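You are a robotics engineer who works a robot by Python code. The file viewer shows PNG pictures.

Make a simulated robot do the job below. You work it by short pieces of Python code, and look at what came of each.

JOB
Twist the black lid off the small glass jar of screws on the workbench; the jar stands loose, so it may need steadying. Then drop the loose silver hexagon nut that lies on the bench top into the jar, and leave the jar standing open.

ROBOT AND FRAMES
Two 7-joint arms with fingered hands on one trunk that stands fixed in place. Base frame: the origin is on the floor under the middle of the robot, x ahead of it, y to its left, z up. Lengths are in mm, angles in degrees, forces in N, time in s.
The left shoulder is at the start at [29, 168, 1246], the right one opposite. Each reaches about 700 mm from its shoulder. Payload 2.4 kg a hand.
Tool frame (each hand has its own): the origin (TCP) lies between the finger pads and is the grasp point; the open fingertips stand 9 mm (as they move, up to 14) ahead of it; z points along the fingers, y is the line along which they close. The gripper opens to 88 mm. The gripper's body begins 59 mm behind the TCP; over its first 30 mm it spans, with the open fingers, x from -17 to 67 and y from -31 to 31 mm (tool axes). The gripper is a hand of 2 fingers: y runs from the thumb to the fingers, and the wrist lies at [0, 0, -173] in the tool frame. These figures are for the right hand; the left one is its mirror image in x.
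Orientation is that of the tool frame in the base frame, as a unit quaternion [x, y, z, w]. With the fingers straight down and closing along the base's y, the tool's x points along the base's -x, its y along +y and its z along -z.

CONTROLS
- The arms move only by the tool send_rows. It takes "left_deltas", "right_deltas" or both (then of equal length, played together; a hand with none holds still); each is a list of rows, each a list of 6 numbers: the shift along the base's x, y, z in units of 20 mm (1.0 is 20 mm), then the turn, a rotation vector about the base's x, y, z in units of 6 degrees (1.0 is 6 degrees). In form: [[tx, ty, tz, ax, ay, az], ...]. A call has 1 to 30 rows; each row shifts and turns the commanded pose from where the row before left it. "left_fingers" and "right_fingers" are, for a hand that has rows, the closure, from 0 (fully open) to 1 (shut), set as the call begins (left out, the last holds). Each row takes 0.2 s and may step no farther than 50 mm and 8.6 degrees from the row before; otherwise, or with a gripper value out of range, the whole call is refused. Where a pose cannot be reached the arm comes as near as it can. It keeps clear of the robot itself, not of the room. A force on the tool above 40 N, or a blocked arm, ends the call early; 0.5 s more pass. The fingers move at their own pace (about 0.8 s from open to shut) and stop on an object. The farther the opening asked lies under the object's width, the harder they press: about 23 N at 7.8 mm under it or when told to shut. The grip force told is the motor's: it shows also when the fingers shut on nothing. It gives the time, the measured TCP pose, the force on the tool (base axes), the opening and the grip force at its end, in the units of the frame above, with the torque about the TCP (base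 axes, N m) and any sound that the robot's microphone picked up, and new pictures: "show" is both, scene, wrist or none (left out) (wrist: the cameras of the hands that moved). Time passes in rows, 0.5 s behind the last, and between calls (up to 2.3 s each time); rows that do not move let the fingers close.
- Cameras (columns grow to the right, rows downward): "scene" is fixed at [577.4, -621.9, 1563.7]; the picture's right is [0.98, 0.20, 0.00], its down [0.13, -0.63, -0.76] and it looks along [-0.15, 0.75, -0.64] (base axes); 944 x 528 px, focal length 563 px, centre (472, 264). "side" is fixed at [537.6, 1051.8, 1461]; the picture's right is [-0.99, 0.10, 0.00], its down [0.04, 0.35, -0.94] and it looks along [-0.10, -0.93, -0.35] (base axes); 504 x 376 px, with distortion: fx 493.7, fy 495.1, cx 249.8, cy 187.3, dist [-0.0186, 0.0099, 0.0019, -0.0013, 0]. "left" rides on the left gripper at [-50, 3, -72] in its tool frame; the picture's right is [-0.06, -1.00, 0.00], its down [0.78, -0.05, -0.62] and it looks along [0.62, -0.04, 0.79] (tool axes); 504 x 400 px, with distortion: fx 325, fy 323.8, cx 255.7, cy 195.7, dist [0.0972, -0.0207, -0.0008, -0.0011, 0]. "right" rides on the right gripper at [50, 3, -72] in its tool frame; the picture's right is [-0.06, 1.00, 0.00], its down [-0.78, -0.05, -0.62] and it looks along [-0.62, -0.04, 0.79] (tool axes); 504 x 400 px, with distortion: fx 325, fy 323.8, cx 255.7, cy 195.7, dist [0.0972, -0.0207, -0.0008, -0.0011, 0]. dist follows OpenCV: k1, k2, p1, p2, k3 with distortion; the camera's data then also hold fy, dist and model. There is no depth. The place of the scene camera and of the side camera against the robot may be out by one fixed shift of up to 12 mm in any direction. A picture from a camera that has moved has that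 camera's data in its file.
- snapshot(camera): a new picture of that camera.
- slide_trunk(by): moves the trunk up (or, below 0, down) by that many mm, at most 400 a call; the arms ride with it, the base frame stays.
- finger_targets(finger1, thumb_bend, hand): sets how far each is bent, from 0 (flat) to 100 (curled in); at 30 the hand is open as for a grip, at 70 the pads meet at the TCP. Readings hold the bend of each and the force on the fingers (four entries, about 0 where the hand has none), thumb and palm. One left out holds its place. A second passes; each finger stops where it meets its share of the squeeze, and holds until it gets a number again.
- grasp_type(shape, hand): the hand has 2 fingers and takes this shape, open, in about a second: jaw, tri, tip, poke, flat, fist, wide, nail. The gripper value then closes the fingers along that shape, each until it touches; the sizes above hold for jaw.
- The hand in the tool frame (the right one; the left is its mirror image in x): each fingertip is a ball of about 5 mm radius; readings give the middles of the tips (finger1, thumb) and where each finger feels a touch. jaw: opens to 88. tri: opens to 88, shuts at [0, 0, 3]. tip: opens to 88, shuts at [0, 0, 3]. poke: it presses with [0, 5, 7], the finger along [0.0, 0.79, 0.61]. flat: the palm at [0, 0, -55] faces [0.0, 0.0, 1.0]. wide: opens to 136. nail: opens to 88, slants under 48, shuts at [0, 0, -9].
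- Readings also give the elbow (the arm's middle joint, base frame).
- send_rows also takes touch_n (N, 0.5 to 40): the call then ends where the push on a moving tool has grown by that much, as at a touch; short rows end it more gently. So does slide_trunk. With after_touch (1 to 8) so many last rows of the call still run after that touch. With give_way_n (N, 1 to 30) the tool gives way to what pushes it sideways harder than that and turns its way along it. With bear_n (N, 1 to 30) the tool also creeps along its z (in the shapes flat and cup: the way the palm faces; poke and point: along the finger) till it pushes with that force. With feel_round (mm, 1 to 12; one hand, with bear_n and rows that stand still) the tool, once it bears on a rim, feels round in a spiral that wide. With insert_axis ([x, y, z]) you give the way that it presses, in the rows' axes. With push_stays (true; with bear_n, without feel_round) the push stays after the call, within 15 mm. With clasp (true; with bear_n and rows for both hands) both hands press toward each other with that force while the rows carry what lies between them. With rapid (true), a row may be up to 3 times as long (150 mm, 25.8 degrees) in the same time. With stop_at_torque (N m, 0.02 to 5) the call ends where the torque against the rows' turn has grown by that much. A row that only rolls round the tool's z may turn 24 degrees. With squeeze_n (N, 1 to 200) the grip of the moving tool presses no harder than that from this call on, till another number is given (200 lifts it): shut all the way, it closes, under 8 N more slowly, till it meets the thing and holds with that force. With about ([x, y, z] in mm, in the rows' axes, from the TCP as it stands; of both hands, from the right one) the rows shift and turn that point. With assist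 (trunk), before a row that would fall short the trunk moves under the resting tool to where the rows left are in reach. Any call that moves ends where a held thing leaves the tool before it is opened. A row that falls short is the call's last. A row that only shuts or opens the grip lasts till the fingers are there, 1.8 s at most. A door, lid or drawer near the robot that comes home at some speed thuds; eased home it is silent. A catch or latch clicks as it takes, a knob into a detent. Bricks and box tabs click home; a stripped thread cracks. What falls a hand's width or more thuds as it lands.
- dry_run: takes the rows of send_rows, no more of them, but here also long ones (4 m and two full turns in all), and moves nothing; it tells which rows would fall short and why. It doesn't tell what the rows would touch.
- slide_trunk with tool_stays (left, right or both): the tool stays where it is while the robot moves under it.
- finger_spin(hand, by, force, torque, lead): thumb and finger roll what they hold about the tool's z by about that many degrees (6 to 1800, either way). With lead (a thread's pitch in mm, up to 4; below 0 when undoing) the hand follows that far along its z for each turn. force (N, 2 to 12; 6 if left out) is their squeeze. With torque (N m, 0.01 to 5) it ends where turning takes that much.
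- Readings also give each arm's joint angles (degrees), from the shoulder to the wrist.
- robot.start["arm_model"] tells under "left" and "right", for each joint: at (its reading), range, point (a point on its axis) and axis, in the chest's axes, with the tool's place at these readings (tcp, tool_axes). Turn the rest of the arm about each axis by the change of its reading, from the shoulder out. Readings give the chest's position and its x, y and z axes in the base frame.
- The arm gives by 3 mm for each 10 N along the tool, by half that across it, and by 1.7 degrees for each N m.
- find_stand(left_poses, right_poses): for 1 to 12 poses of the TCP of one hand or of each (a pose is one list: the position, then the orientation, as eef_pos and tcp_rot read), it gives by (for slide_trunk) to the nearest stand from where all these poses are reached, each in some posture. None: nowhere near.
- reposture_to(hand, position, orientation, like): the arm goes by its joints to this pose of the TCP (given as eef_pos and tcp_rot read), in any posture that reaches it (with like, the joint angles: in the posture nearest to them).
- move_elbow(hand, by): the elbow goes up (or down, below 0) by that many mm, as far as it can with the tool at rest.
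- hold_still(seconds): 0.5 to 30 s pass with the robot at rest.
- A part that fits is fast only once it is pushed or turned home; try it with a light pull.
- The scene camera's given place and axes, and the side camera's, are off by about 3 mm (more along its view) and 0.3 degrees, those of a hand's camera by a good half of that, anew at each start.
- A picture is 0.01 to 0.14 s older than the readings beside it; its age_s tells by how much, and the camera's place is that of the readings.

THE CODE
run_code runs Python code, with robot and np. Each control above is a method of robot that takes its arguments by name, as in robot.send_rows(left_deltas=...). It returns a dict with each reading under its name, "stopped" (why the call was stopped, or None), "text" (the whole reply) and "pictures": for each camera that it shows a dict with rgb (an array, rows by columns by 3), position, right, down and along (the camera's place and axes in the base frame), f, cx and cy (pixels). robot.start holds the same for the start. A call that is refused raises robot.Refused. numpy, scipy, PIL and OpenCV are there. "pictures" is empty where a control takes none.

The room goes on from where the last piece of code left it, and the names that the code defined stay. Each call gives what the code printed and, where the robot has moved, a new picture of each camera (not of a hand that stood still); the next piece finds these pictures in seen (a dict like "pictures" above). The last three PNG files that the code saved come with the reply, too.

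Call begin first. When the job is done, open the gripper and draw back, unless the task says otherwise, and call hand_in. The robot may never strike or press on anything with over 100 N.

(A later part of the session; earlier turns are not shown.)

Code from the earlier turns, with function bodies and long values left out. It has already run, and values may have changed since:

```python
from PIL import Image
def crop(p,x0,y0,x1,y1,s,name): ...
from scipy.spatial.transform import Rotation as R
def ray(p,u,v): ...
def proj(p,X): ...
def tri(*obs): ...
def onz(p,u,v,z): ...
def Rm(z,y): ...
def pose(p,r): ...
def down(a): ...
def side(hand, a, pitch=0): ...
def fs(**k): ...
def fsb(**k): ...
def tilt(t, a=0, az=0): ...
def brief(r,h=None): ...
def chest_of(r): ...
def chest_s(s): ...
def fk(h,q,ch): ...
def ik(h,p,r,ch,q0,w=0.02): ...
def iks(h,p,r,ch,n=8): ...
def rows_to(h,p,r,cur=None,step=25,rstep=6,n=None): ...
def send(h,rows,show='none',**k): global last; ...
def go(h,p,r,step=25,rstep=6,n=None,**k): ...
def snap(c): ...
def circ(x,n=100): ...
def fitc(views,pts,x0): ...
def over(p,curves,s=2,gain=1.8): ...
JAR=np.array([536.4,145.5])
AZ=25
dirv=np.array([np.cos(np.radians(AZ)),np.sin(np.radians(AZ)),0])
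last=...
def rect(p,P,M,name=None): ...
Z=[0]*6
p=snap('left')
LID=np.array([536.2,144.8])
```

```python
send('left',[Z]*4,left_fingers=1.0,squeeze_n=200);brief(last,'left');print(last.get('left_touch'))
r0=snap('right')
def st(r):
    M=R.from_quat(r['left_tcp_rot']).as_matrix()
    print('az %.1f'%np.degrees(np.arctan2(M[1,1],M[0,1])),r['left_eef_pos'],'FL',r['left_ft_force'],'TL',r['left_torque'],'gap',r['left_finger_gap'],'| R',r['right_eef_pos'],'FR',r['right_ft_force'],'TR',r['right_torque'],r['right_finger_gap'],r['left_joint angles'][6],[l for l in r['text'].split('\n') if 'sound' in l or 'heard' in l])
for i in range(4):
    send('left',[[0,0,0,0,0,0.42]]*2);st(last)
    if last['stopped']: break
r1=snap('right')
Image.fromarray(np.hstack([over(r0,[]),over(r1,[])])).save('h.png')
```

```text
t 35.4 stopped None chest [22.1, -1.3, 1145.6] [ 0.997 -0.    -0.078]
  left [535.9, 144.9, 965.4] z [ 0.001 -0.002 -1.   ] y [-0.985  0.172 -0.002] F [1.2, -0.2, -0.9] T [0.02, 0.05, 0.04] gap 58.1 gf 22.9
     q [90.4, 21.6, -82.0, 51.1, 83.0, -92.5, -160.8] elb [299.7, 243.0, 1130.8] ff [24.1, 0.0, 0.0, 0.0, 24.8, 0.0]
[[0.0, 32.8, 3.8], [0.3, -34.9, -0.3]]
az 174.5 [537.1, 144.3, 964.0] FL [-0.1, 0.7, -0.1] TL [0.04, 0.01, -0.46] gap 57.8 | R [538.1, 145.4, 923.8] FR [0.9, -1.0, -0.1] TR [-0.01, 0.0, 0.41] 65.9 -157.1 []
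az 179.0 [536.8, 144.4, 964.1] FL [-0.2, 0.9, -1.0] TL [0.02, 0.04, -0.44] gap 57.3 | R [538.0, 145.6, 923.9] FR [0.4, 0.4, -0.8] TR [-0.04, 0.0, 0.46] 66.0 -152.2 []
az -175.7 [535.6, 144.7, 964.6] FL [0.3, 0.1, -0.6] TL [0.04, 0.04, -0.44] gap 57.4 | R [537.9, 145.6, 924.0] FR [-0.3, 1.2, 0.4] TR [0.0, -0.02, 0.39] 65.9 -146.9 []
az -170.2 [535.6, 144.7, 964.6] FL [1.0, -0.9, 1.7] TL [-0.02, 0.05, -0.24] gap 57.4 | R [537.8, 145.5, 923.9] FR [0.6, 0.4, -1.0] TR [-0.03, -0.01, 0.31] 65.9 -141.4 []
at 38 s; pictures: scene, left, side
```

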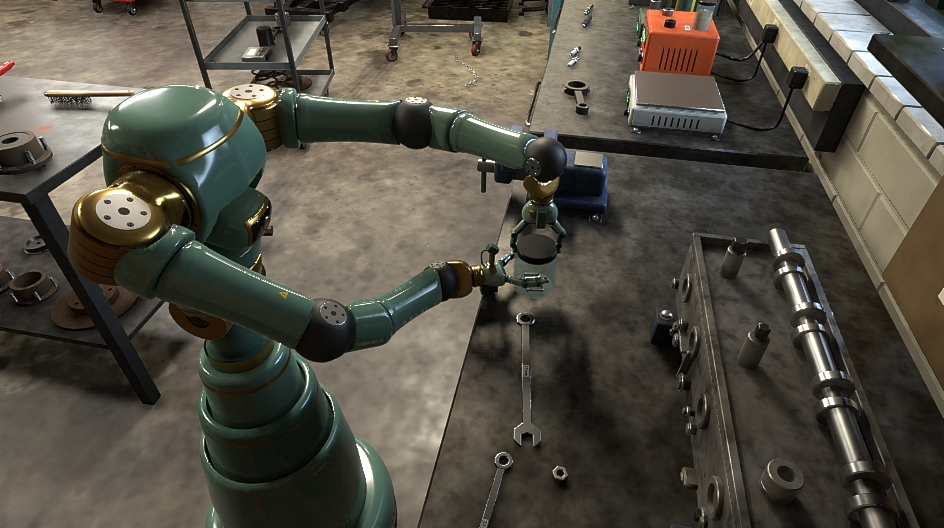

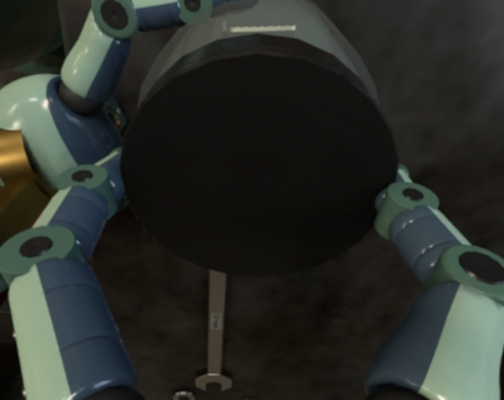

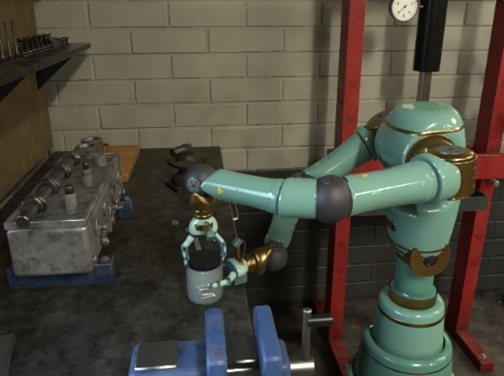

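```python
tot=20
for i in range(6):
    fz=last['left_ft_force'][2]
    dz=float(np.clip(0.15+0.2*fz,-0.3,0.8))
    send('left',[[0,0,dz/20/3,0,0,5/6]]*3);tot+=15;st(last)
    if last['stopped'] or np.linalg.norm(last['left_ft_force'])>10: break
r2=snap('right')
Image.fromarray(np.hstack([over(r0,[]),over(r2,[])])).save('h2.png');print(tot)
```

```text
az -154.8 [535.8, 144.3, 964.9] FL [-0.2, 0.6, -0.3] TL [-0.03, 0.01, -0.04] gap 57.4 | R [538.0, 145.3, 923.9] FR [-0.2, 0.4, 1.4] TR [-0.02, 0.01, 0.05] 65.9 -126.0 []
az -139.9 [536.1, 144.5, 965.0] FL [0.3, -0.2, 0.7] TL [-0.05, 0.04, -0.04] gap 57.0 | R [538.0, 145.5, 923.9] FR [0.4, 1.6, -0.3] TR [0.01, 0.01, 0.07] 65.9 -111.1 []
az -125.0 [535.9, 142.8, 964.4] FL [0.4, 1.8, -0.8] TL [0.01, -0.01, -0.04] gap 57.0 | R [537.8, 145.2, 924.1] FR [-0.4, -1.0, 1.2] TR [0.04, 0.03, 0.06] 65.9 -96.3 []
az -109.9 [535.7, 143.3, 964.8] FL [1.1, 1.0, -0.9] TL [-0.01, 0.03, -0.02] gap 57.0 | R [537.7, 145.6, 924.2] FR [-0.7, -0.6, 2.7] TR [0.03, -0.01, 0.07] 65.9 -81.0 []
az -94.9 [535.7, 143.1, 964.5] FL [1.3, 0.7, -0.3] TL [-0.02, -0.02, -0.09] gap 57.0 | R [537.2, 145.8, 924.2] FR [-1.3, -0.8, 0.4] TR [0.0, 0.01, 0.08] 65.8 -66.1 []
az -79.7 [535.5, 142.8, 964.7] FL [2.8, 1.6, 0.6] TL [-0.03, -0.01, -0.05] gap 56.9 | R [537.0, 145.7, 924.3] FR [-2.4, 0.0, 2.3] TR [0.01, 0.03, 0.07] 65.8 -50.8 []
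110
at 44 s; pictures: scene, right, left, side
```

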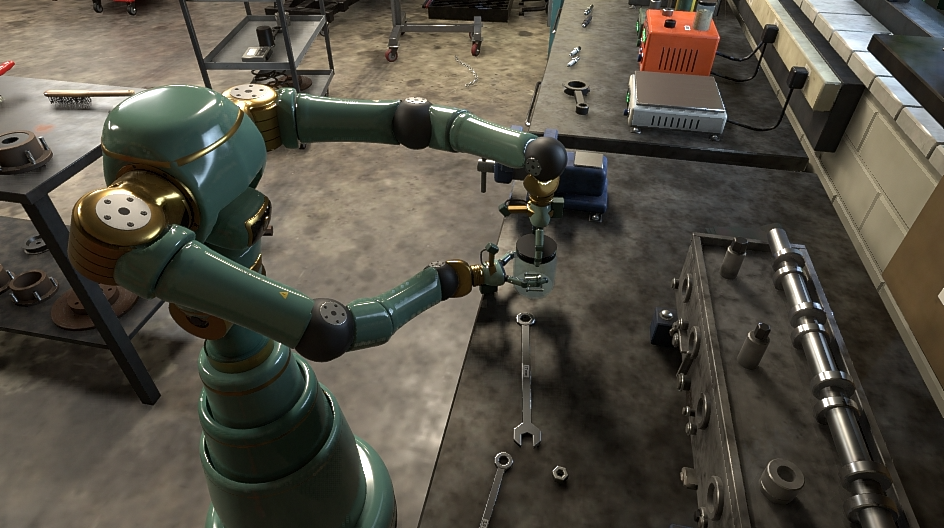

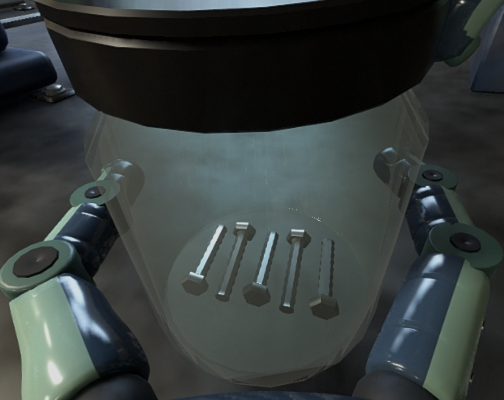

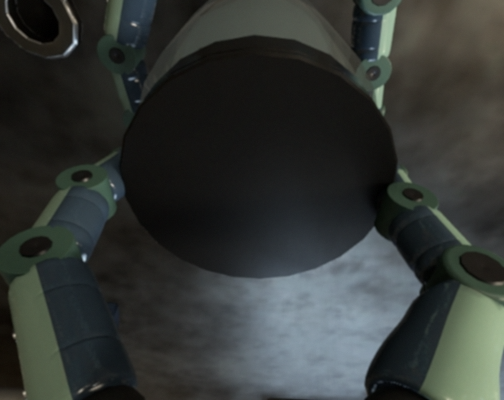

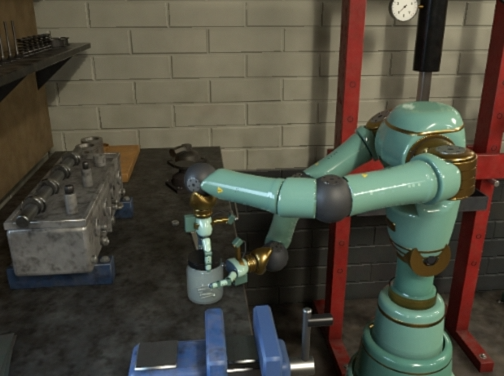

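```python
def turnstep(deg=15):
    f=(np.array(last['left_ft_force'])-np.array(last['right_ft_force'])*[1,1,0])/[2,2,1]
    d=np.clip(0.2*f,-0.6,0.6);d[2]=np.clip(0.15+0.15*f[2],-0.3,0.8)
    send('left',[[*(d/20/3),0,0,deg/18]]*3);st(last)
for i in range(14):
    turnstep();tot+=15
    if last['stopped'] or np.linalg.norm(last['left_ft_force'])>10 or last['left_joint angles'][6]>152: break
r3=snap('right');print(tot)
```

```text
az -64.8 [536.4, 143.2, 964.8] FL [0.3, 0.8, 0.0] TL [-0.08, -0.05, -0.03] gap 57.0 | R [537.3, 145.8, 924.1] FR [-0.8, -0.9, 0.9] TR [0.0, 0.05, 0.03] 65.8 -36.5 []
az -49.9 [536.9, 143.8, 965.7] FL [0.4, -0.6, -1.7] TL [-0.05, -0.07, -0.04] gap 57.0 | R [537.7, 145.9, 924.1] FR [-1.3, 0.5, 0.7] TR [0.04, 0.04, 0.08] 65.8 -21.5 []
az -35.0 [537.0, 143.5, 965.8] FL [-0.6, 1.2, -0.7] TL [-0.04, -0.03, -0.09] gap 56.9 | R [537.6, 145.8, 924.1] FR [-0.8, -1.4, 0.1] TR [0.05, 0.04, 0.07] 65.8 -6.7 []
az -20.0 [537.0, 143.8, 965.7] FL [-0.6, 0.5, -0.1] TL [-0.03, -0.06, -0.08] gap 56.9 | R [537.5, 145.8, 924.0] FR [0.2, -1.0, -0.6] TR [-0.01, -0.01, 0.04] 65.8 8.2 []
az -4.6 [538.2, 144.1, 965.6] FL [-0.2, -0.1, -0.3] TL [0.01, -0.04, -0.03] gap 56.9 | R [537.7, 146.1, 924.1] FR [0.6, -0.5, 0.3] TR [0.03, 0.03, 0.05] 65.7 23.0 []
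az 10.1 [537.9, 144.0, 965.7] FL [-0.3, 0.0, -0.1] TL [0.02, -0.05, -0.05] gap 56.9 | R [537.7, 145.9, 924.0] FR [0.2, 0.2, 0.0] TR [0.02, 0.0, 0.07] 65.7 38.2 []
az 25.0 [536.8, 144.9, 966.9] FL [1.3, 0.8, -0.7] TL [0.01, -0.05, -0.04] gap 56.9 | R [537.5, 146.0, 924.1] FR [0.0, 0.5, 1.2] TR [-0.01, -0.01, 0.05] 65.7 53.5 []
az 40.2 [537.3, 144.6, 967.2] FL [-0.8, 0.1, -0.1] TL [0.06, -0.01, -0.06] gap 57.2 | R [537.6, 146.0, 924.0] FR [0.0, -1.5, 0.7] TR [-0.04, 0.01, 0.05] 65.7 68.6 []
az 55.2 [537.3, 144.8, 967.3] FL [-0.6, -0.7, 0.8] TL [0.08, -0.03, -0.1] gap 57.2 | R [537.5, 146.2, 924.0] FR [0.3, -0.8, 0.7] TR [0.02, -0.02, 0.07] 65.7 83.2 []
az 70.0 [536.5, 146.2, 966.6] FL [0.2, -0.6, 0.0] TL [0.06, -0.04, -0.03] gap 57.2 | R [537.2, 146.5, 924.0] FR [-0.8, 0.9, -0.1] TR [-0.05, 0.0, 0.01] 65.6 98.1 []
az 85.4 [536.5, 146.0, 967.1] FL [0.8, -0.7, 1.3] TL [-0.02, -0.01, -0.01] gap 57.2 | R [537.4, 146.2, 923.9] FR [-0.9, 0.2, 0.8] TR [0.05, 0.01, 0.0] 65.6 113.5 []
az 100.2 [537.5, 145.6, 968.8] FL [0.6, -0.8, -0.5] TL [-0.01, -0.03, -0.01] gap 57.2 | R [537.4, 146.2, 923.9] FR [-0.3, -0.7, -0.5] TR [0.05, -0.02, 0.0] 65.6 128.2 []
az 115.4 [538.6, 145.0, 966.4] FL [-1.3, 0.6, 0.3] TL [-0.02, 0.02, 0.02] gap 57.3 | R [537.7, 146.3, 923.9] FR [1.2, -0.2, -0.7] TR [0.01, -0.01, 0.05] 65.6 142.8 []
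az 130.2 [538.1, 145.1, 966.1] FL [0.1, -0.4, 1.0] TL [-0.01, 0.01, 0.0] gap 57.2 | R [537.5, 146.3, 923.9] FR [0.2, -0.6, 0.1] TR [0.02, -0.01, 0.0] 65.6 157.8 []
320
at 58 s; pictures: scene, right, left, side
```

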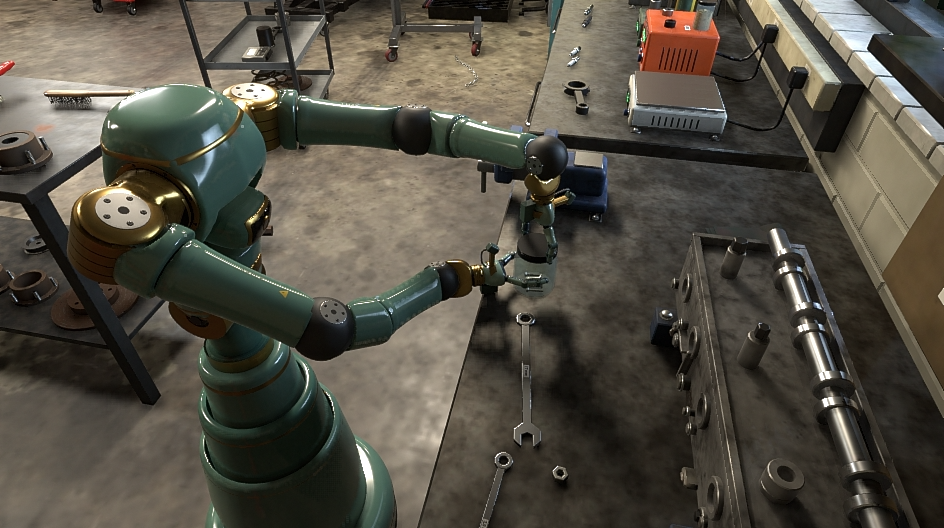

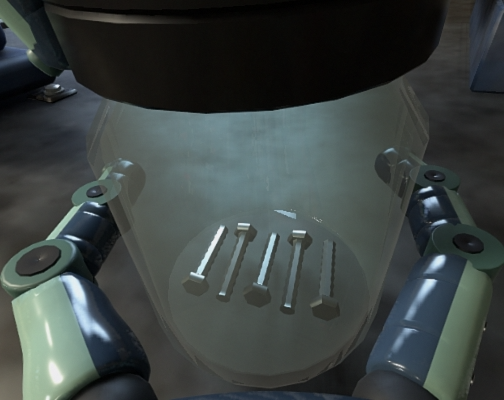

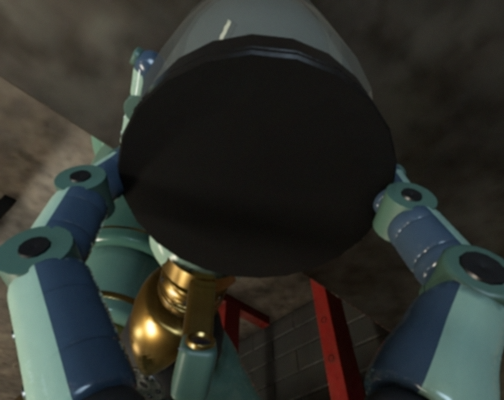

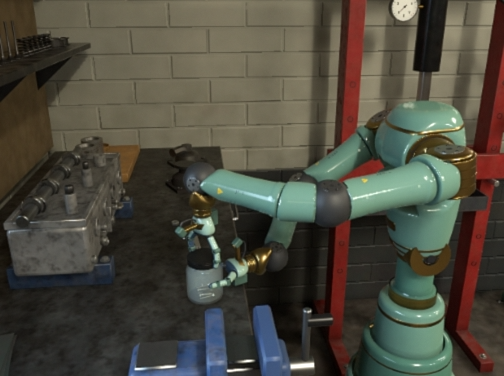

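```python
send('left',[[0,0,0.05,0,0,0]]*6,touch_n=4);st(last)
r4=snap('right')
```

```text
az 130.2 [537.0, 145.3, 972.0] FL [0.3, 0.0, 0.1] TL [0.03, -0.02, 0.0] gap 57.2 | R [537.5, 146.2, 923.9] FR [0.9, -0.7, -0.5] TR [-0.01, 0.01, -0.02] 65.6 158.0 []
at 59 s; pictures: scene, left, side
```

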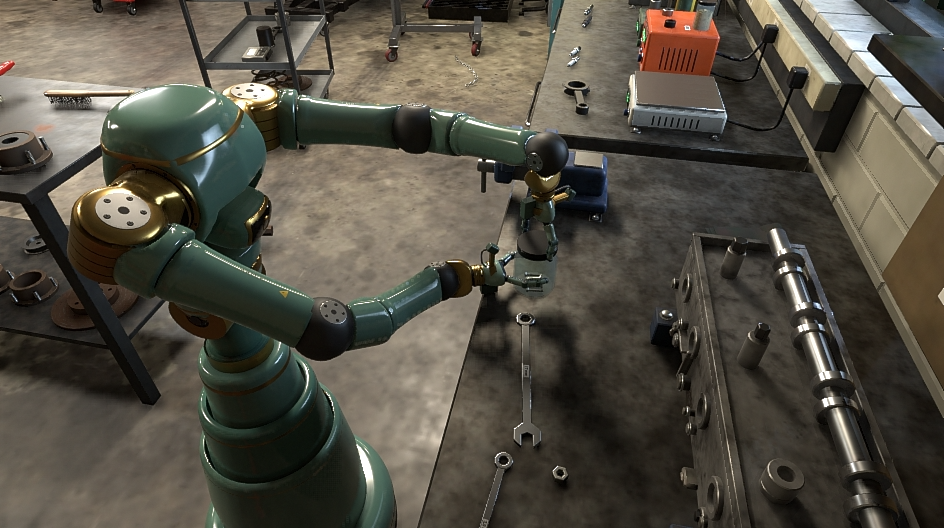

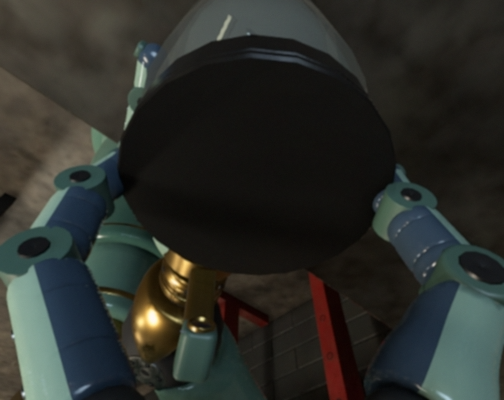

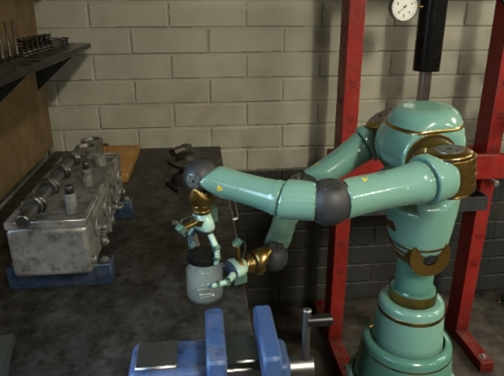

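```python
send('left',[[0,0,0.2,0,0,0]]*9,touch_n=4);st(last)
r4=snap('right')
```

```text
az 130.2 [537.7, 143.8, 1010.7] FL [-0.8, -0.2, 0.1] TL [-0.01, 0.01, 0.0] gap 57.2 | R [537.5, 146.2, 923.9] FR [0.4, 0.6, 0.1] TR [0.03, -0.01, 0.02] 65.4 157.4 []
at 62 s; pictures: scene, left, side
```

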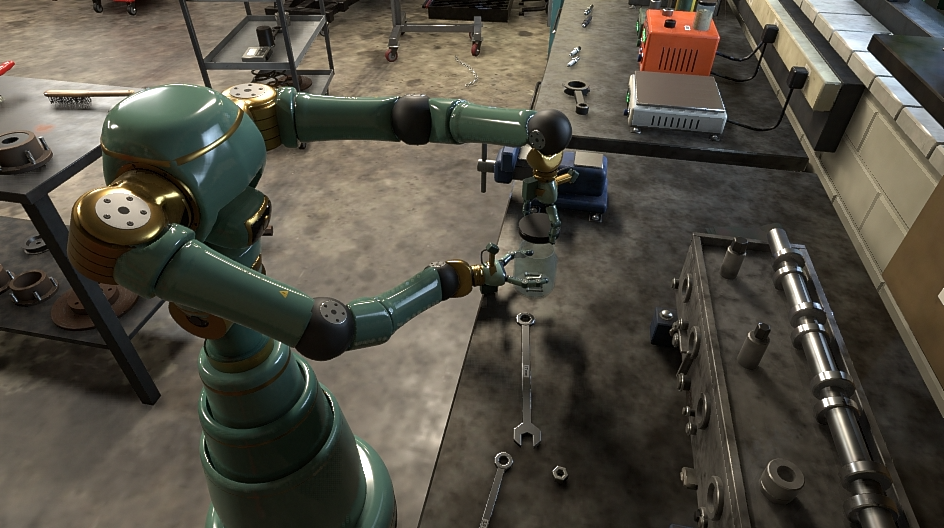

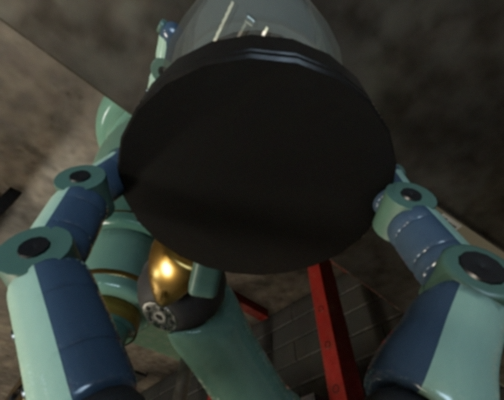

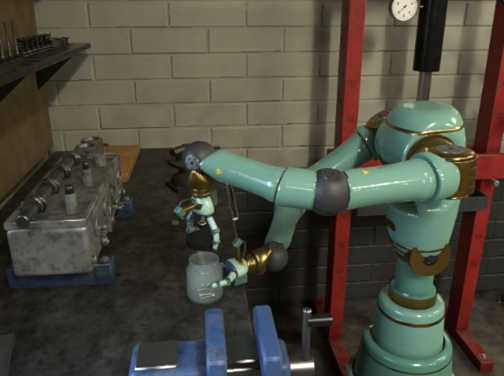

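```python
LP=np.array([520,272.])
rows=rows_to('left',[*LP,1005],down(30),step=15)
print(robot.dry_run(left_deltas=rows+[[0,0,-1,0,0,0]]*6)['text'])
go('left',[*LP,1005],down(30),step=15)
go('left',[*LP,915],down(30),step=12,touch_n=5);brief(last)
```

```text
every row is in reach
left fingertips at the last pose, as now bent (base frame): [[501.0, 304.0, 881.0], [537.0, 242.0, 881.0]]
t 68.5 stopped None chest [23.9, 1.3, 1146.3] [ 0.997 -0.    -0.078]
  left [520.9, 272.4, 912.5] z [-0.002 -0.001 -1.   ] y [-0.497  0.868  0.001] F [0.2, 0.1, 0.1] T [-0.01, 0.03, -0.01] gap 57.2 gf 23.0
     q [80.5, 36.3, -73.3, 52.1, 76.0, -89.6, 134.1] elb [268.3, 306.4, 1097.9] ff [23.1, 0.0, 0.0, 0.0, 23.1, 0.1]
  right [537.3, 146.6, 925.4] z [0.906 0.424 0.   ] y [ 0.424 -0.906  0.004] F [-0.1, -0.3, 0.0] T [0.02, -0.02, -0.02] gap 65.3 gf 22.7
     q [62.9, 0.1, -92.5, 64.5, 136.5, 45.7, 21.1] elb [267.0, -142.9, 1002.6] ff [22.9, 0.0, 0.0, 0.0, 22.9, 0.0]
at 69 s; pictures: scene, left, side
```

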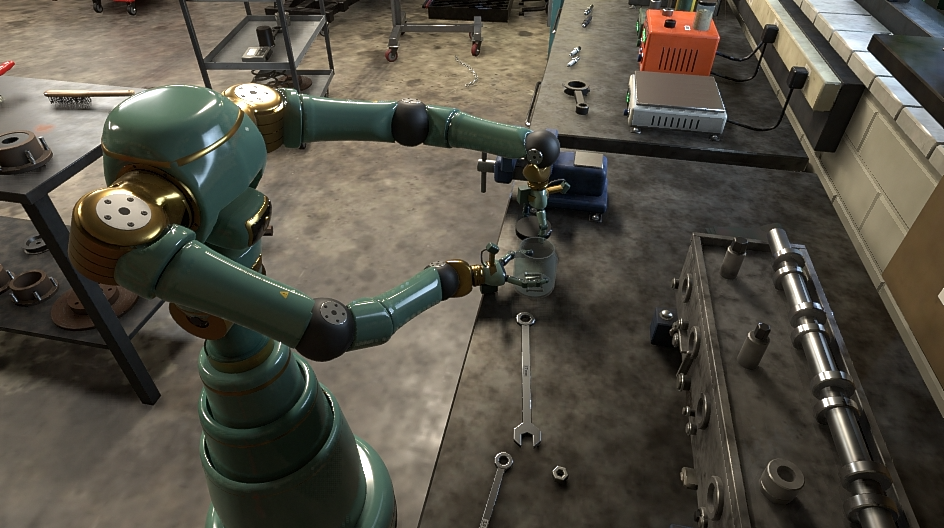

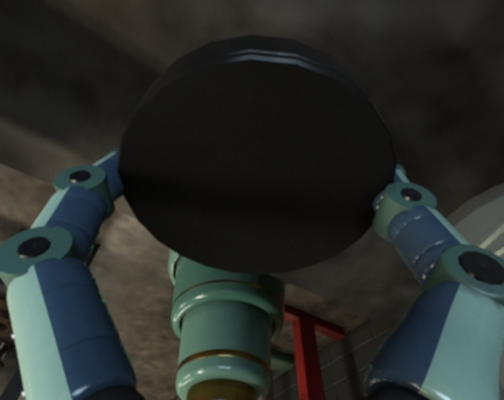

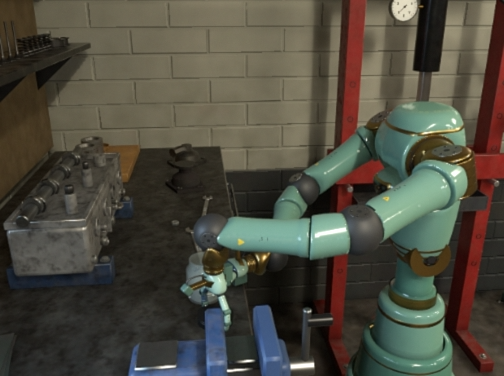

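```python
send('left',[[0,0,-0.075,0,0,0]]*20,touch_n=3);brief(last)
```

```text
STOP stopped in row 19 (left hand): the force on the tool changed by as much as was asked; the commanded pose now lies on the row's line, as far along as the tool got
t 72.9 stopped stopped in row 19 (left hand): the force on the tool changed by as much as was asked; the commanded pose now lies on the row's line, as far along as the tool got chest [23.8, 1.3, 1146.3] [ 0.997 -0.    -0.078]
  left [520.7, 273.3, 888.0] z [-0.004 -0.001 -1.   ] y [-0.497  0.868  0.001] F [-0.5, 0.7, 0.6] T [0.01, 0.02, -0.01] gap 56.6 gf 22.5
     q [78.0, 34.7, -73.3, 49.0, 75.1, -86.6, 132.6] elb [268.1, 302.0, 1085.6] ff [23.8, 0.0, 0.0, 0.0, 22.9, 0.0]
  right [537.3, 146.5, 925.4] z [0.906 0.424 0.   ] y [ 0.424 -0.906  0.004] F [-0.4, 0.0, -0.3] T [-0.03, -0.02, 0.01] gap 65.3 gf 22.7
     q [62.9, 0.1, -92.5, 64.5, 136.5, 45.7, 21.1] elb [267.0, -142.9, 1002.6] ff [23.1, 0.0, 0.0, 0.0, 22.9, 0.0]
at 73 s; pictures: scene, left, side
```

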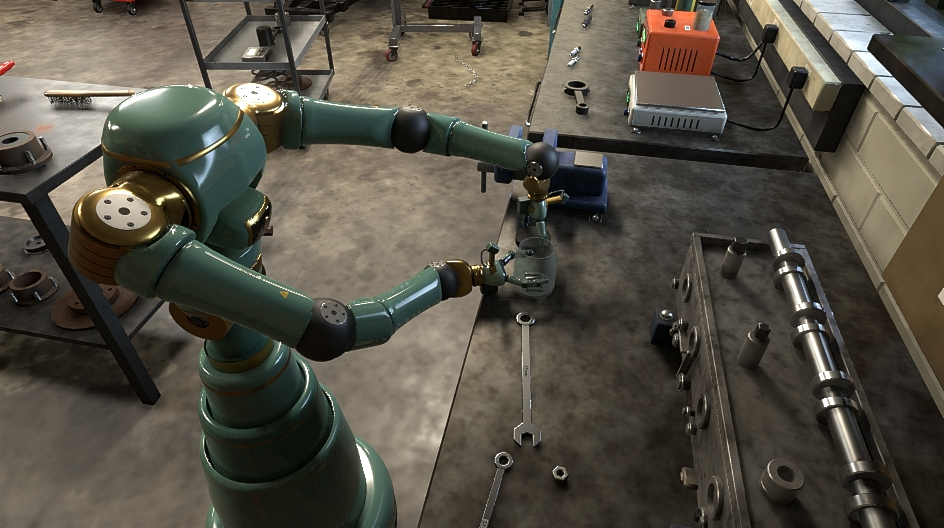

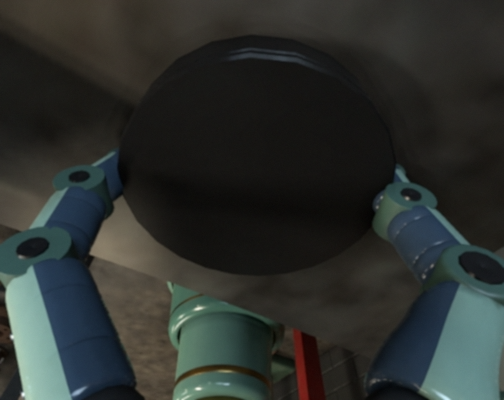

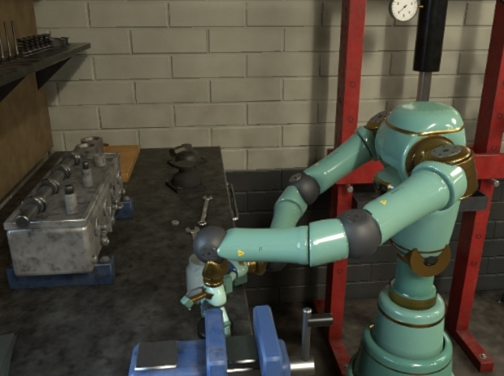

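```python
send('left',[Z]*5,left_fingers=0.1);brief(last,'left')
send('left',[[0,0,0.4,0,0,0]]*4)
pl=snap('left')
go('left',[480,262,1040],down(10),step=18);brief(last)
send('right',[[0,0,-0.03,0,0,0]]*8,touch_n=3);brief(last,'right')
```

```text
t 74.8 stopped None chest [23.8, 1.3, 1146.3] [ 0.997 -0.    -0.078]
  left [520.8, 272.9, 887.8] z [-0.003 -0.003 -1.   ] y [-0.497  0.868 -0.001] F [0.4, -0.5, 0.3] T [-0.05, -0.02, -0.01] gap 78.4 gf 0.1
     q [78.0, 34.9, -73.2, 49.0, 75.1, -86.5, 132.5] elb [265.8, 299.8, 1084.5] ff [0.0, 0.0, 0.1, 0.0, 0.0, 0.0]
t 78.0 stopped None chest [23.6, 1.4, 1146.2] [ 0.997 -0.    -0.078]
  left [477.1, 261.7, 1037.7] z [ 0.    -0.004 -1.   ] y [-0.183  0.983 -0.004] F [0.1, 0.4, -0.4] T [0.02, 0.0, 0.02] gap 78.3 gf 0.1
     q [92.7, 45.9, -71.8, 73.4, 83.9, -105.7, 127.1] elb [245.7, 345.7, 1147.6] ff [0.0, 0.1, 0.0, 0.1, 0.0, 0.0]
  right [537.2, 146.6, 925.4] z [ 0.905  0.425 -0.001] y [ 0.425 -0.905  0.003] F [-0.2, 0.5, 1.1] T [0.01, -0.03, -0.01] gap 65.2 gf 23.4
     q [62.8, 0.1, -92.3, 64.5, 136.5, 45.6, 21.0] elb [269.5, -139.7, 1002.8] ff [23.0, 0.0, 0.0, 0.0, 22.8, 0.0]
STOP stopped in row 5 (right hand): the force on the tool changed by as much as was asked; the commanded pose now lies on the row's line, as far along as the tool got
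t 79.5 stopped stopped in row 5 (right hand): the force on the tool changed by as much as was asked; the commanded pose now lies on the row's line, as far along as the tool got chest [22.7, 1.8, 1145.7] [ 0.997 -0.    -0.078]
  right [537.6, 146.6, 925.1] z [0.903 0.43  0.001] y [ 0.43  -0.903  0.003] F [-0.3, 0.0, 1.4] T [0.03, 0.01, 0.0] gap 65.2 gf 22.8
     q [62.8, 0.0, -92.2, 64.2, 136.3, 45.4, 21.2] elb [269.5, -139.7, 1002.8] ff [22.8, 0.0, 0.0, 0.0, 23.2, 0.0]
at 80 s; pictures: scene, right, left, side
```

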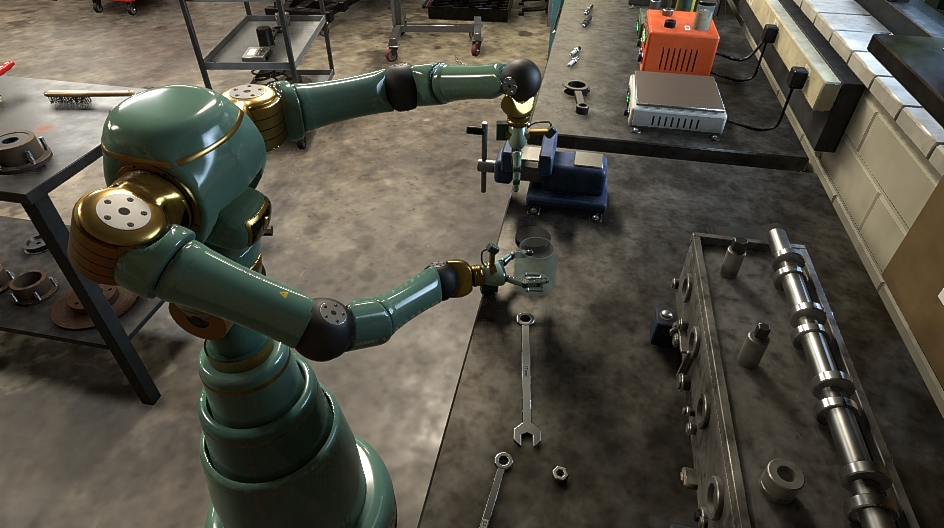

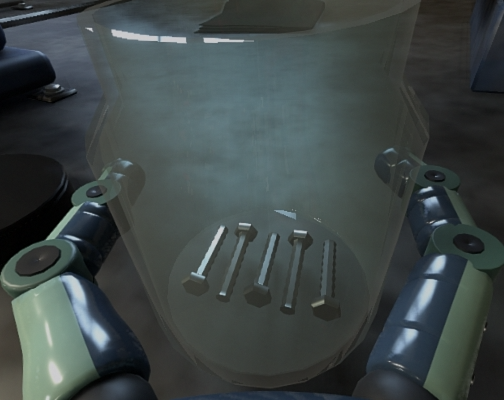

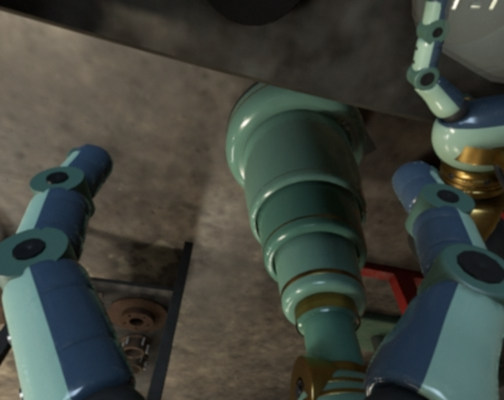

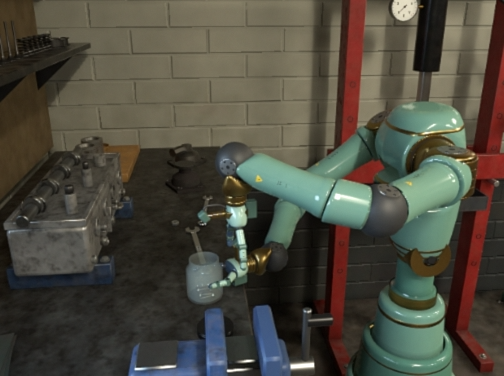

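```python
send('right',[Z]*5,right_fingers=0.0);brief(last,'right')
p=np.array(last['right_eef_pos'])
go('right',p-100*dirv+[0,0,8],side('right',AZ),step=8,touch_n=5);brief(last,'right')
```

```text
t 81.3 stopped None chest [23.1, 1.8, 1145.7] [ 0.997 -0.    -0.078]
  right [537.2, 146.2, 924.9] z [ 0.905  0.425 -0.001] y [ 0.425 -0.905  0.003] F [-0.7, -0.7, 0.5] T [0.02, 0.05, -0.04] gap 87.8 gf 0.1
     q [62.7, 0.2, -92.2, 64.5, 136.3, 45.6, 21.0] elb [269.5, -139.7, 1002.8] ff [0.1, 0.1, 0.1, 0.1, 0.0, 0.0]
t 85.7 stopped None chest [22.8, 1.4, 1146.2] [ 0.997 -0.    -0.078]
  right [446.8, 102.7, 931.8] z [ 0.905  0.426 -0.001] y [ 0.426 -0.905  0.004] F [-1.5, -0.5, -0.4] T [0.01, -0.02, 0.02] gap 87.8 gf 0.0
     q [57.4, 15.8, -94.2, 98.6, 138.1, 61.8, 8.4] elb [251.4, -215.3, 984.0] ff [0.0, 0.0, 0.1, 0.1, 0.1, 0.1]
at 86 s; pictures: scene, right, side
```

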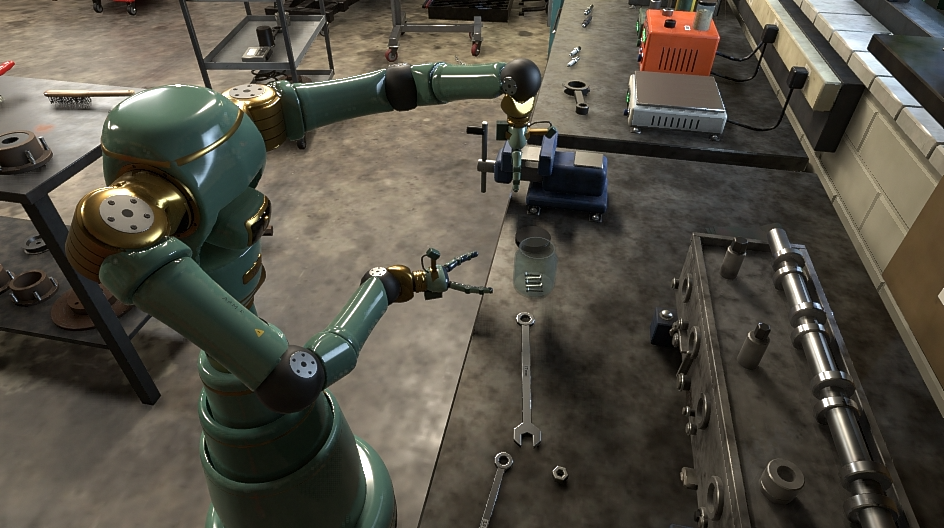

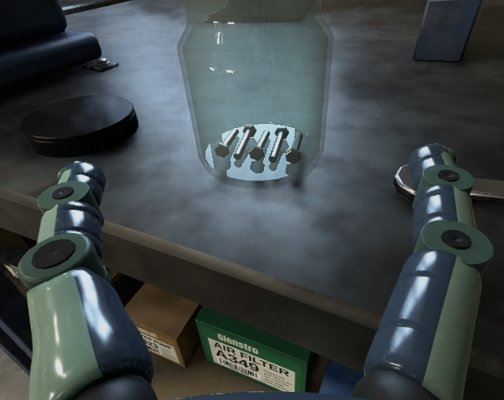

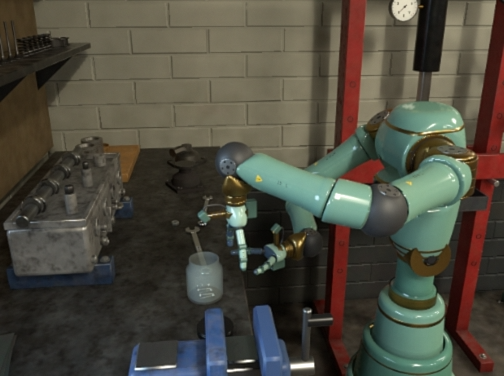

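```python
go('right',[440,40,1020],side('right',AZ,15),step=18);brief(last,'right')
rows=rows_to('left',[365,250,1090],down(10),step=18);print(robot.dry_run(left_deltas=rows)['text'])
send('left',rows);brief(last,'left')
NUT=np.array([614.,-218,884])
for s in [-100,-150,-200,-250]:
    for t in [20,25,30]:
        q,e=ik('right',NUT,tilt(t,180),chest_s(s),np.array([85,20,-80,50,85,-80,150.]))
        q2,e2=ik('right',NUT,tilt(t,180),chest_s(s),np.array([85,20,-80,50,-95,80,-30.]))
        q3,e3=ik('right',NUT,tilt(t,0),chest_s(s),np.array([85,20,-80,50,85,-80,-30.]))
        print(s,t,q,e,q2,e2,q3,e3)
```

```text
t 87.4 stopped None chest [22.8, 1.3, 1146.0] [ 0.997  0.    -0.078]
  right [438.9, 58.7, 992.0] z [ 0.892  0.413 -0.183] y [ 0.42  -0.907 -0.001] F [-0.2, 0.4, 0.2] T [-0.03, -0.03, 0.01] gap 87.8 gf 0.1
     q [45.5, 22.0, -66.3, 119.0, 164.1, 62.0, -29.5] elb [218.9, -245.9, 954.8] ff [0.1, 0.0, 0.0, 0.1, 0.1, 0.0]
every row is in reach
left fingertips at the last pose, as now bent (base frame): [[358.0, 295.0, 1087.0], [374.0, 207.0, 1087.0]]
t 89.9 stopped None chest [22.3, 1.6, 1145.9] [ 0.997 -0.    -0.078]
  left [363.7, 252.1, 1091.4] z [ 0.002  0.    -1.   ] y [-0.179  0.984 -0.   ] F [0.3, 0.3, -0.6] T [0.0, 0.01, 0.02] gap 78.3 gf 0.2
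     q [105.9, 64.2, -78.7, 107.2, 101.7, -108.9, 145.6] elb [177.2, 398.8, 1177.3] ff [0.0, 0.0, 0.0, 0.0, 0.0, 0.0]
-100 20 [ 82.3  11.2 -80.7  12.3  80.2 -59.2  91.1] 5.0 [ 82.4  11.2 -81.4  12.3 -99.1  59.1 -88.9] 5.0 [ 82.3  11.2 -80.9  12.3  80.4 -59.2 -88.9] 5.0
-100 25 [ 81.1  19.8 -84.4  29.9  77.7 -55.3 102.2] 0.0 [  81.1   19.8  -84.4   29.9 -102.3   55.3  -77.9] 0.0 [ 81.1  19.8 -84.4  29.9  77.7 -55.3 -77.8] 0.0
-100 30 [ 80.1  25.8 -86.4  42.1  72.7 -50.4 111.2] 0.0 [  80.1   25.8  -86.4   42.1 -107.3   50.4  -68.8] 0.0 [ 80.1  25.8 -86.4  42.1  72.7 -50.4 -68.7] 0.0
-150 20 [ 88.3  19.1 -83.3  28.4  79.6 -66.5 100. ] 0.0 [  88.3   19.   -83.3   28.3 -100.4   66.5  -80. ] 0.0 [ 88.3  19.  -83.3  28.4  79.6 -66.5 -80. ] 0.0
-150 25 [ 87.1  26.  -84.4  42.6  75.7 -62.1 108.7] 0.0 [  87.1   26.   -84.4   42.6 -104.3   62.1  -71.3] 0.0 [ 87.1  26.  -84.4  42.6  75.7 -62.1 -71.3] 0.0
-150 30 [ 86.1  30.5 -85.4  51.7  71.5 -57.4 115.2] 0.0 [  86.1   30.5  -85.3   51.7 -108.5   57.4  -64.8] 0.0 [ 86.1  30.5 -85.4  51.7  71.5 -57.4 -64.8] 0.0
-200 20 [ 94.4  23.  -82.8  36.6  79.  -72.9 104. ] 0.0 [  94.4   23.   -82.8   36.6 -101.    72.9  -76. ] 0.0 [ 94.4  23.  -82.9  36.6  79.  -72.9 -76. ] 0.0
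-200 25 [ 93.2  28.7 -83.2  48.2  75.8 -68.5 110.7] 0.0 [  93.2   28.7  -83.2   48.2 -104.2   68.6  -69.3] 0.0 [ 93.2  28.7 -83.2  48.2  75.8 -68.5 -69.3] 0.0
-200 30 [ 92.1  32.9 -83.6  56.7  71.9 -64.1 116.3] 0.0 [  92.1   32.9  -83.6   56.6 -108.1   64.1  -63.7] 0.0 [ 92.1  32.9 -83.6  56.7  71.9 -64.1 -63.7] 0.0
-250 20 [100.7  23.9 -81.9  38.4  79.5 -78.8 104.5] 0.0 [ 100.7   23.8  -81.9   38.3 -100.5   78.9  -75.6] 0.0 [100.7  23.8 -81.9  38.4  79.5 -78.8 -75.5] 0.0
-250 25 [ 99.4  29.4 -81.7  49.8  76.6 -74.7 110.7] 0.0 [  99.4   29.4  -81.7   49.8 -103.4   74.7  -69.3] 0.0 [ 99.4  29.4 -81.7  49.8  76.6 -74.7 -69.3] 0.0
-250 30 [ 98.2  33.6 -81.7  58.3  73.2 -70.5 115.8] 0.0 [  98.2   33.6  -81.7   58.3 -106.8   70.5  -64.2] 0.0 [ 98.2  33.6 -81.7  58.3  73.2 -70.5 -64.2] 0.0
at 90 s; pictures: scene, right, left, side
```

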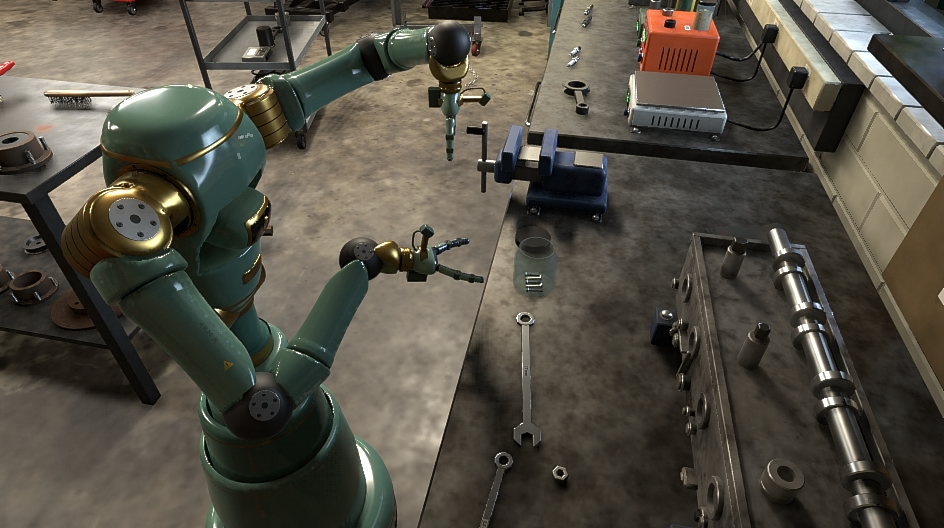

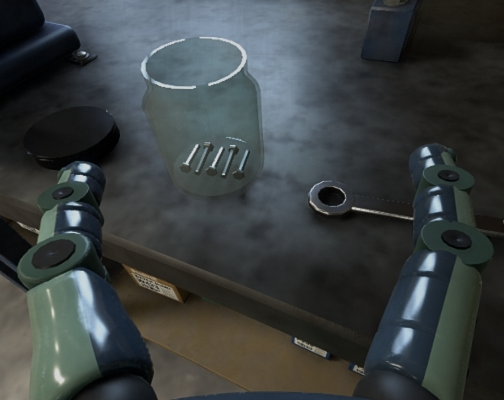

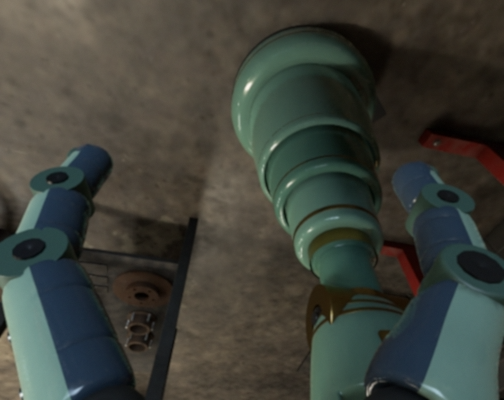

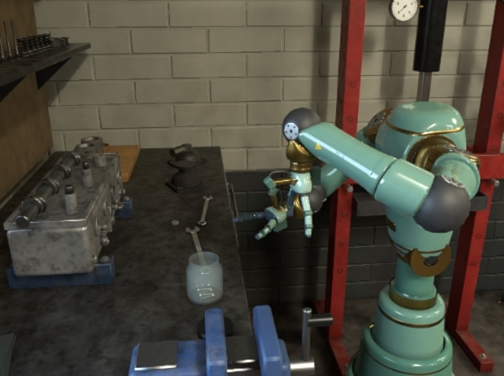

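```python
ch=chest_of(last);q0=np.array(last['right_joint angles'])
T=np.array([500,-218,1075.])
qw,e=ik('right',T,tilt(30,180),ch,np.array([87,45,-84,85,80,-70,130.]));print(qw,e)
for t in np.linspace(0,1,11):
    P,M,pp=fk('right',q0+(qw-q0)*t,ch);print(P.round(0),M[:,2].round(2),pp[5].round(0),pp[3].round(0))
```

```text
[ 99.7  53.3 -80.9  96.6  74.3 -81.  133.4] 0.0
[436.  61. 995.] [ 0.89  0.42 -0.18] [ 281.  -11. 1026.] [ 217. -244.  956.]
[ 449.   67. 1044.] [0.85 0.52 0.07] [ 302.  -24. 1033.] [ 231. -258.  976.]
[ 447.   75. 1083.] [0.72 0.65 0.23] [ 322.  -38. 1043.] [ 241. -272.  998.]
[ 438.   81. 1104.] [0.55 0.79 0.28] [ 342.  -55. 1056.] [ 249. -285. 1021.]
[ 429.   82. 1107.] [0.39 0.9  0.2 ] [ 361.  -73. 1073.] [ 253. -298. 1044.]
[ 427.   73. 1096.] [0.29 0.96 0.02] [ 378.  -93. 1093.] [ 255. -311. 1067.]
[ 436.   47. 1076.] [ 0.25  0.94 -0.23] [ 392. -115. 1116.] [ 253. -323. 1089.]
[ 454.    4. 1058.] [ 0.29  0.83 -0.48] [ 403. -139. 1141.] [ 249. -335. 1111.]
[ 477.  -57. 1048.] [ 0.38  0.62 -0.69] [ 411. -164. 1168.] [ 242. -346. 1131.]
[ 495. -134. 1054.] [ 0.47  0.33 -0.82] [ 414. -190. 1196.] [ 232. -357. 1150.]
[ 500. -218. 1075.] [ 0.5   0.   -0.87] [ 413. -218. 1225.] [ 220. -367. 1167.]
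at 90 s; pictures: none, as the robot has not moved
```

```python
last=robot.reposture_to(hand='right',position=[float(a) for a in T],orientation=[float(a) for a in tilt(30,180).as_quat()],like=[float(a) for a in qw]);brief(last)
```

```text
t 93.6 stopped None chest [23.1, 0.6, 1145.1] [ 0.997  0.    -0.078]
  left [363.4, 251.2, 1090.6] z [ 0.002  0.    -1.   ] y [-0.179  0.984 -0.   ] F [0.2, 0.3, -0.1] T [-0.01, -0.01, -0.04] gap 78.3 gf 0.1
     q [105.8, 64.2, -78.7, 107.3, 101.7, -108.9, 145.7] elb [178.5, 399.9, 1181.2] ff [0.1, 0.1, 0.0, 0.0, 0.0, 0.0]
  right [500.1, -218.6, 1075.4] z [ 0.496 -0.002 -0.868] y [-0.002 -1.     0.001] F [0.3, -0.1, 0.1] T [0.0, -0.03, -0.02] gap 87.7 gf 0.1
     q [97.9, 53.5, -77.9, 97.8, 73.4, -83.0, 133.7] elb [218.8, -367.5, 1161.1] ff [0.0, 0.0, 0.0, 0.0, 0.0, 0.0]
at 94 s; pictures: scene, right, side
```

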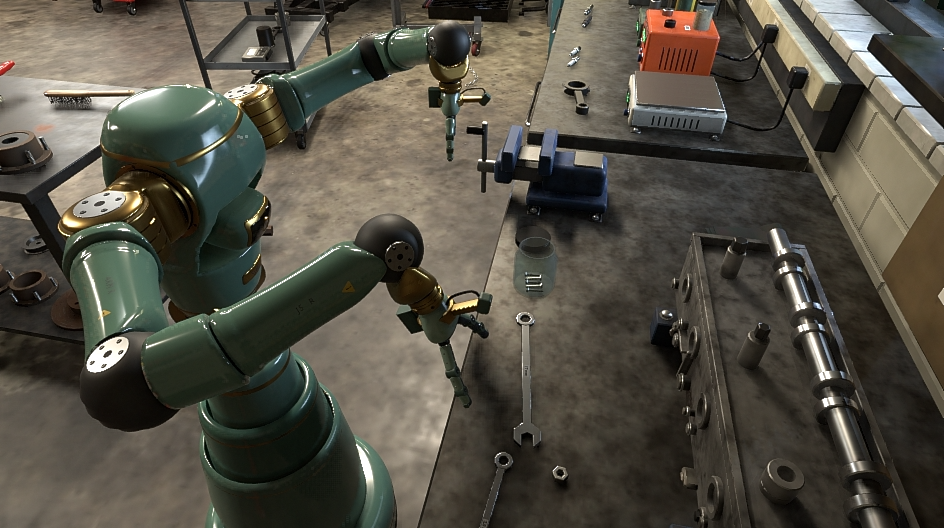

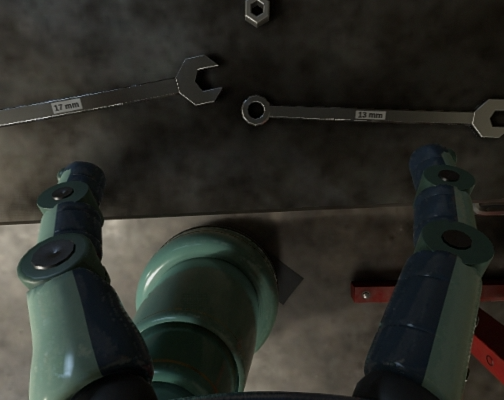

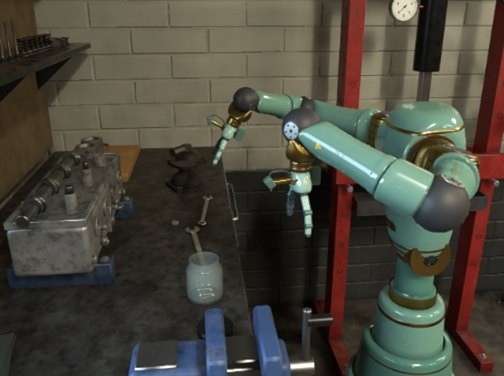

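```python
NV=[seen['right']]
last=robot.slide_trunk(by=-100);brief(last)
NV.append(snap('right'))
rows=rows_to('right',[590,-218,940],tilt(25,180),step=15);print(robot.dry_run(right_deltas=rows)['text'])
send('right',rows);brief(last,'right')
NV.append(snap('right'))
last=robot.grasp_type(shape='nail',hand='right');print(last['text'])
```

```text
t 95.4 stopped None chest [36.1, 0.3, 1047.4] [ 0.991  0.    -0.133]
  left [366.0, 248.8, 991.1] z [ 0.004  0.    -1.   ] y [-0.177  0.984 -0.   ] F [0.2, 0.6, -0.1] T [0.03, 0.04, 0.01] gap 78.3 gf 0.0
     q [96.0, 63.8, -61.8, 110.5, 99.3, -115.1, 148.8] elb [191.1, 401.7, 1051.3] ff [0.0, 0.1, 0.1, 0.0, 0.0, 0.0]
  right [499.0, -218.0, 975.3] z [ 0.497  0.    -0.868] y [ 0. -1.  0.] F [-0.7, -0.6, -0.1] T [-0.05, -0.01, -0.01] gap 87.7 gf 0.1
     q [75.0, 45.3, -39.9, 102.0, 57.5, -102.7, 127.1] elb [247.5, -347.9, 985.4] ff [0.0, 0.1, 0.1, 0.0, 0.0, 0.0]
every row is in reach
right fingertips at the last pose, as now bent (base frame): [[592.0, -267.0, 937.0], [592.0, -168.0, 937.0]]
t 97.3 stopped None chest [36.4, 0.4, 1047.4] [ 0.991  0.    -0.133]
  right [591.4, -218.4, 939.6] z [ 0.427 -0.002 -0.904] y [-0.    -1.     0.002] F [0.4, 0.5, 0.2] T [-0.02, 0.02, -0.02] gap 87.7 gf 0.1
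     q [82.7, 30.3, -45.8, 65.4, 50.7, -92.4, 110.7] elb [292.7, -289.6, 1000.5] ff [0.0, 0.1, 0.0, 0.0, 0.0, 0.1]
t: 98.2
left_eef_pos: [366.5, 249.7, 989.8]
left_tcp_rot: [-0.09, 0.996, 0.0, 0.001]
left_ft_force: [-0.1, 0.8, -0.1]
left_torque: [0.02, 0.0, -0.02]
left_finger_gap: 78.3
left_gripper_force: 0.0
left_shape: jaw
left_bend: [34.0, 35.0]
left_finger forces: [0.0, 0.0, 0.0, 0.1, 0.0, 0.0]
left_fingertips: [[0.0, 45.5, 2.7], [-0.4, -45.2, 3.1]]
left_joint angles: [96.0, 63.9, -61.8, 110.6, 99.3, -115.1, 148.8]
left_elbow: [195.1, 401.9, 1053.8]
right_eef_pos: [591.3, -218.3, 939.5]
right_tcp_rot: [0.976, 0.0, 0.219, 0.001]
right_ft_force: [-0.5, 0.4, 1.0]
right_torque: [-0.05, 0.0, -0.01]
right_finger_gap: 87.7
right_gripper_force: 0.1
right_shape: nail
right_bend: [30.0, 30.0]
right_finger forces: [0.0, 0.0, 0.0, 0.0, 0.0, 0.0]
right_fingertips: [[0.0, 49.0, 3.1], [0.1, -50.0, 3.1]]
right_joint angles: [82.7, 30.3, -45.8, 65.5, 50.7, -92.4, 110.8]
right_elbow: [292.7, -289.6, 1000.5]
trunk travel left (down, up): [-274.0, 576.0]
chest position: [36.5, 0.4, 1047.4]
chest axes: [[0.9911, 0.0, -0.1333], [0.0, 1.0, -0.0003], [0.1333, 0.0003, 0.9911]]
at 98 s; pictures: scene, right, left, side
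```

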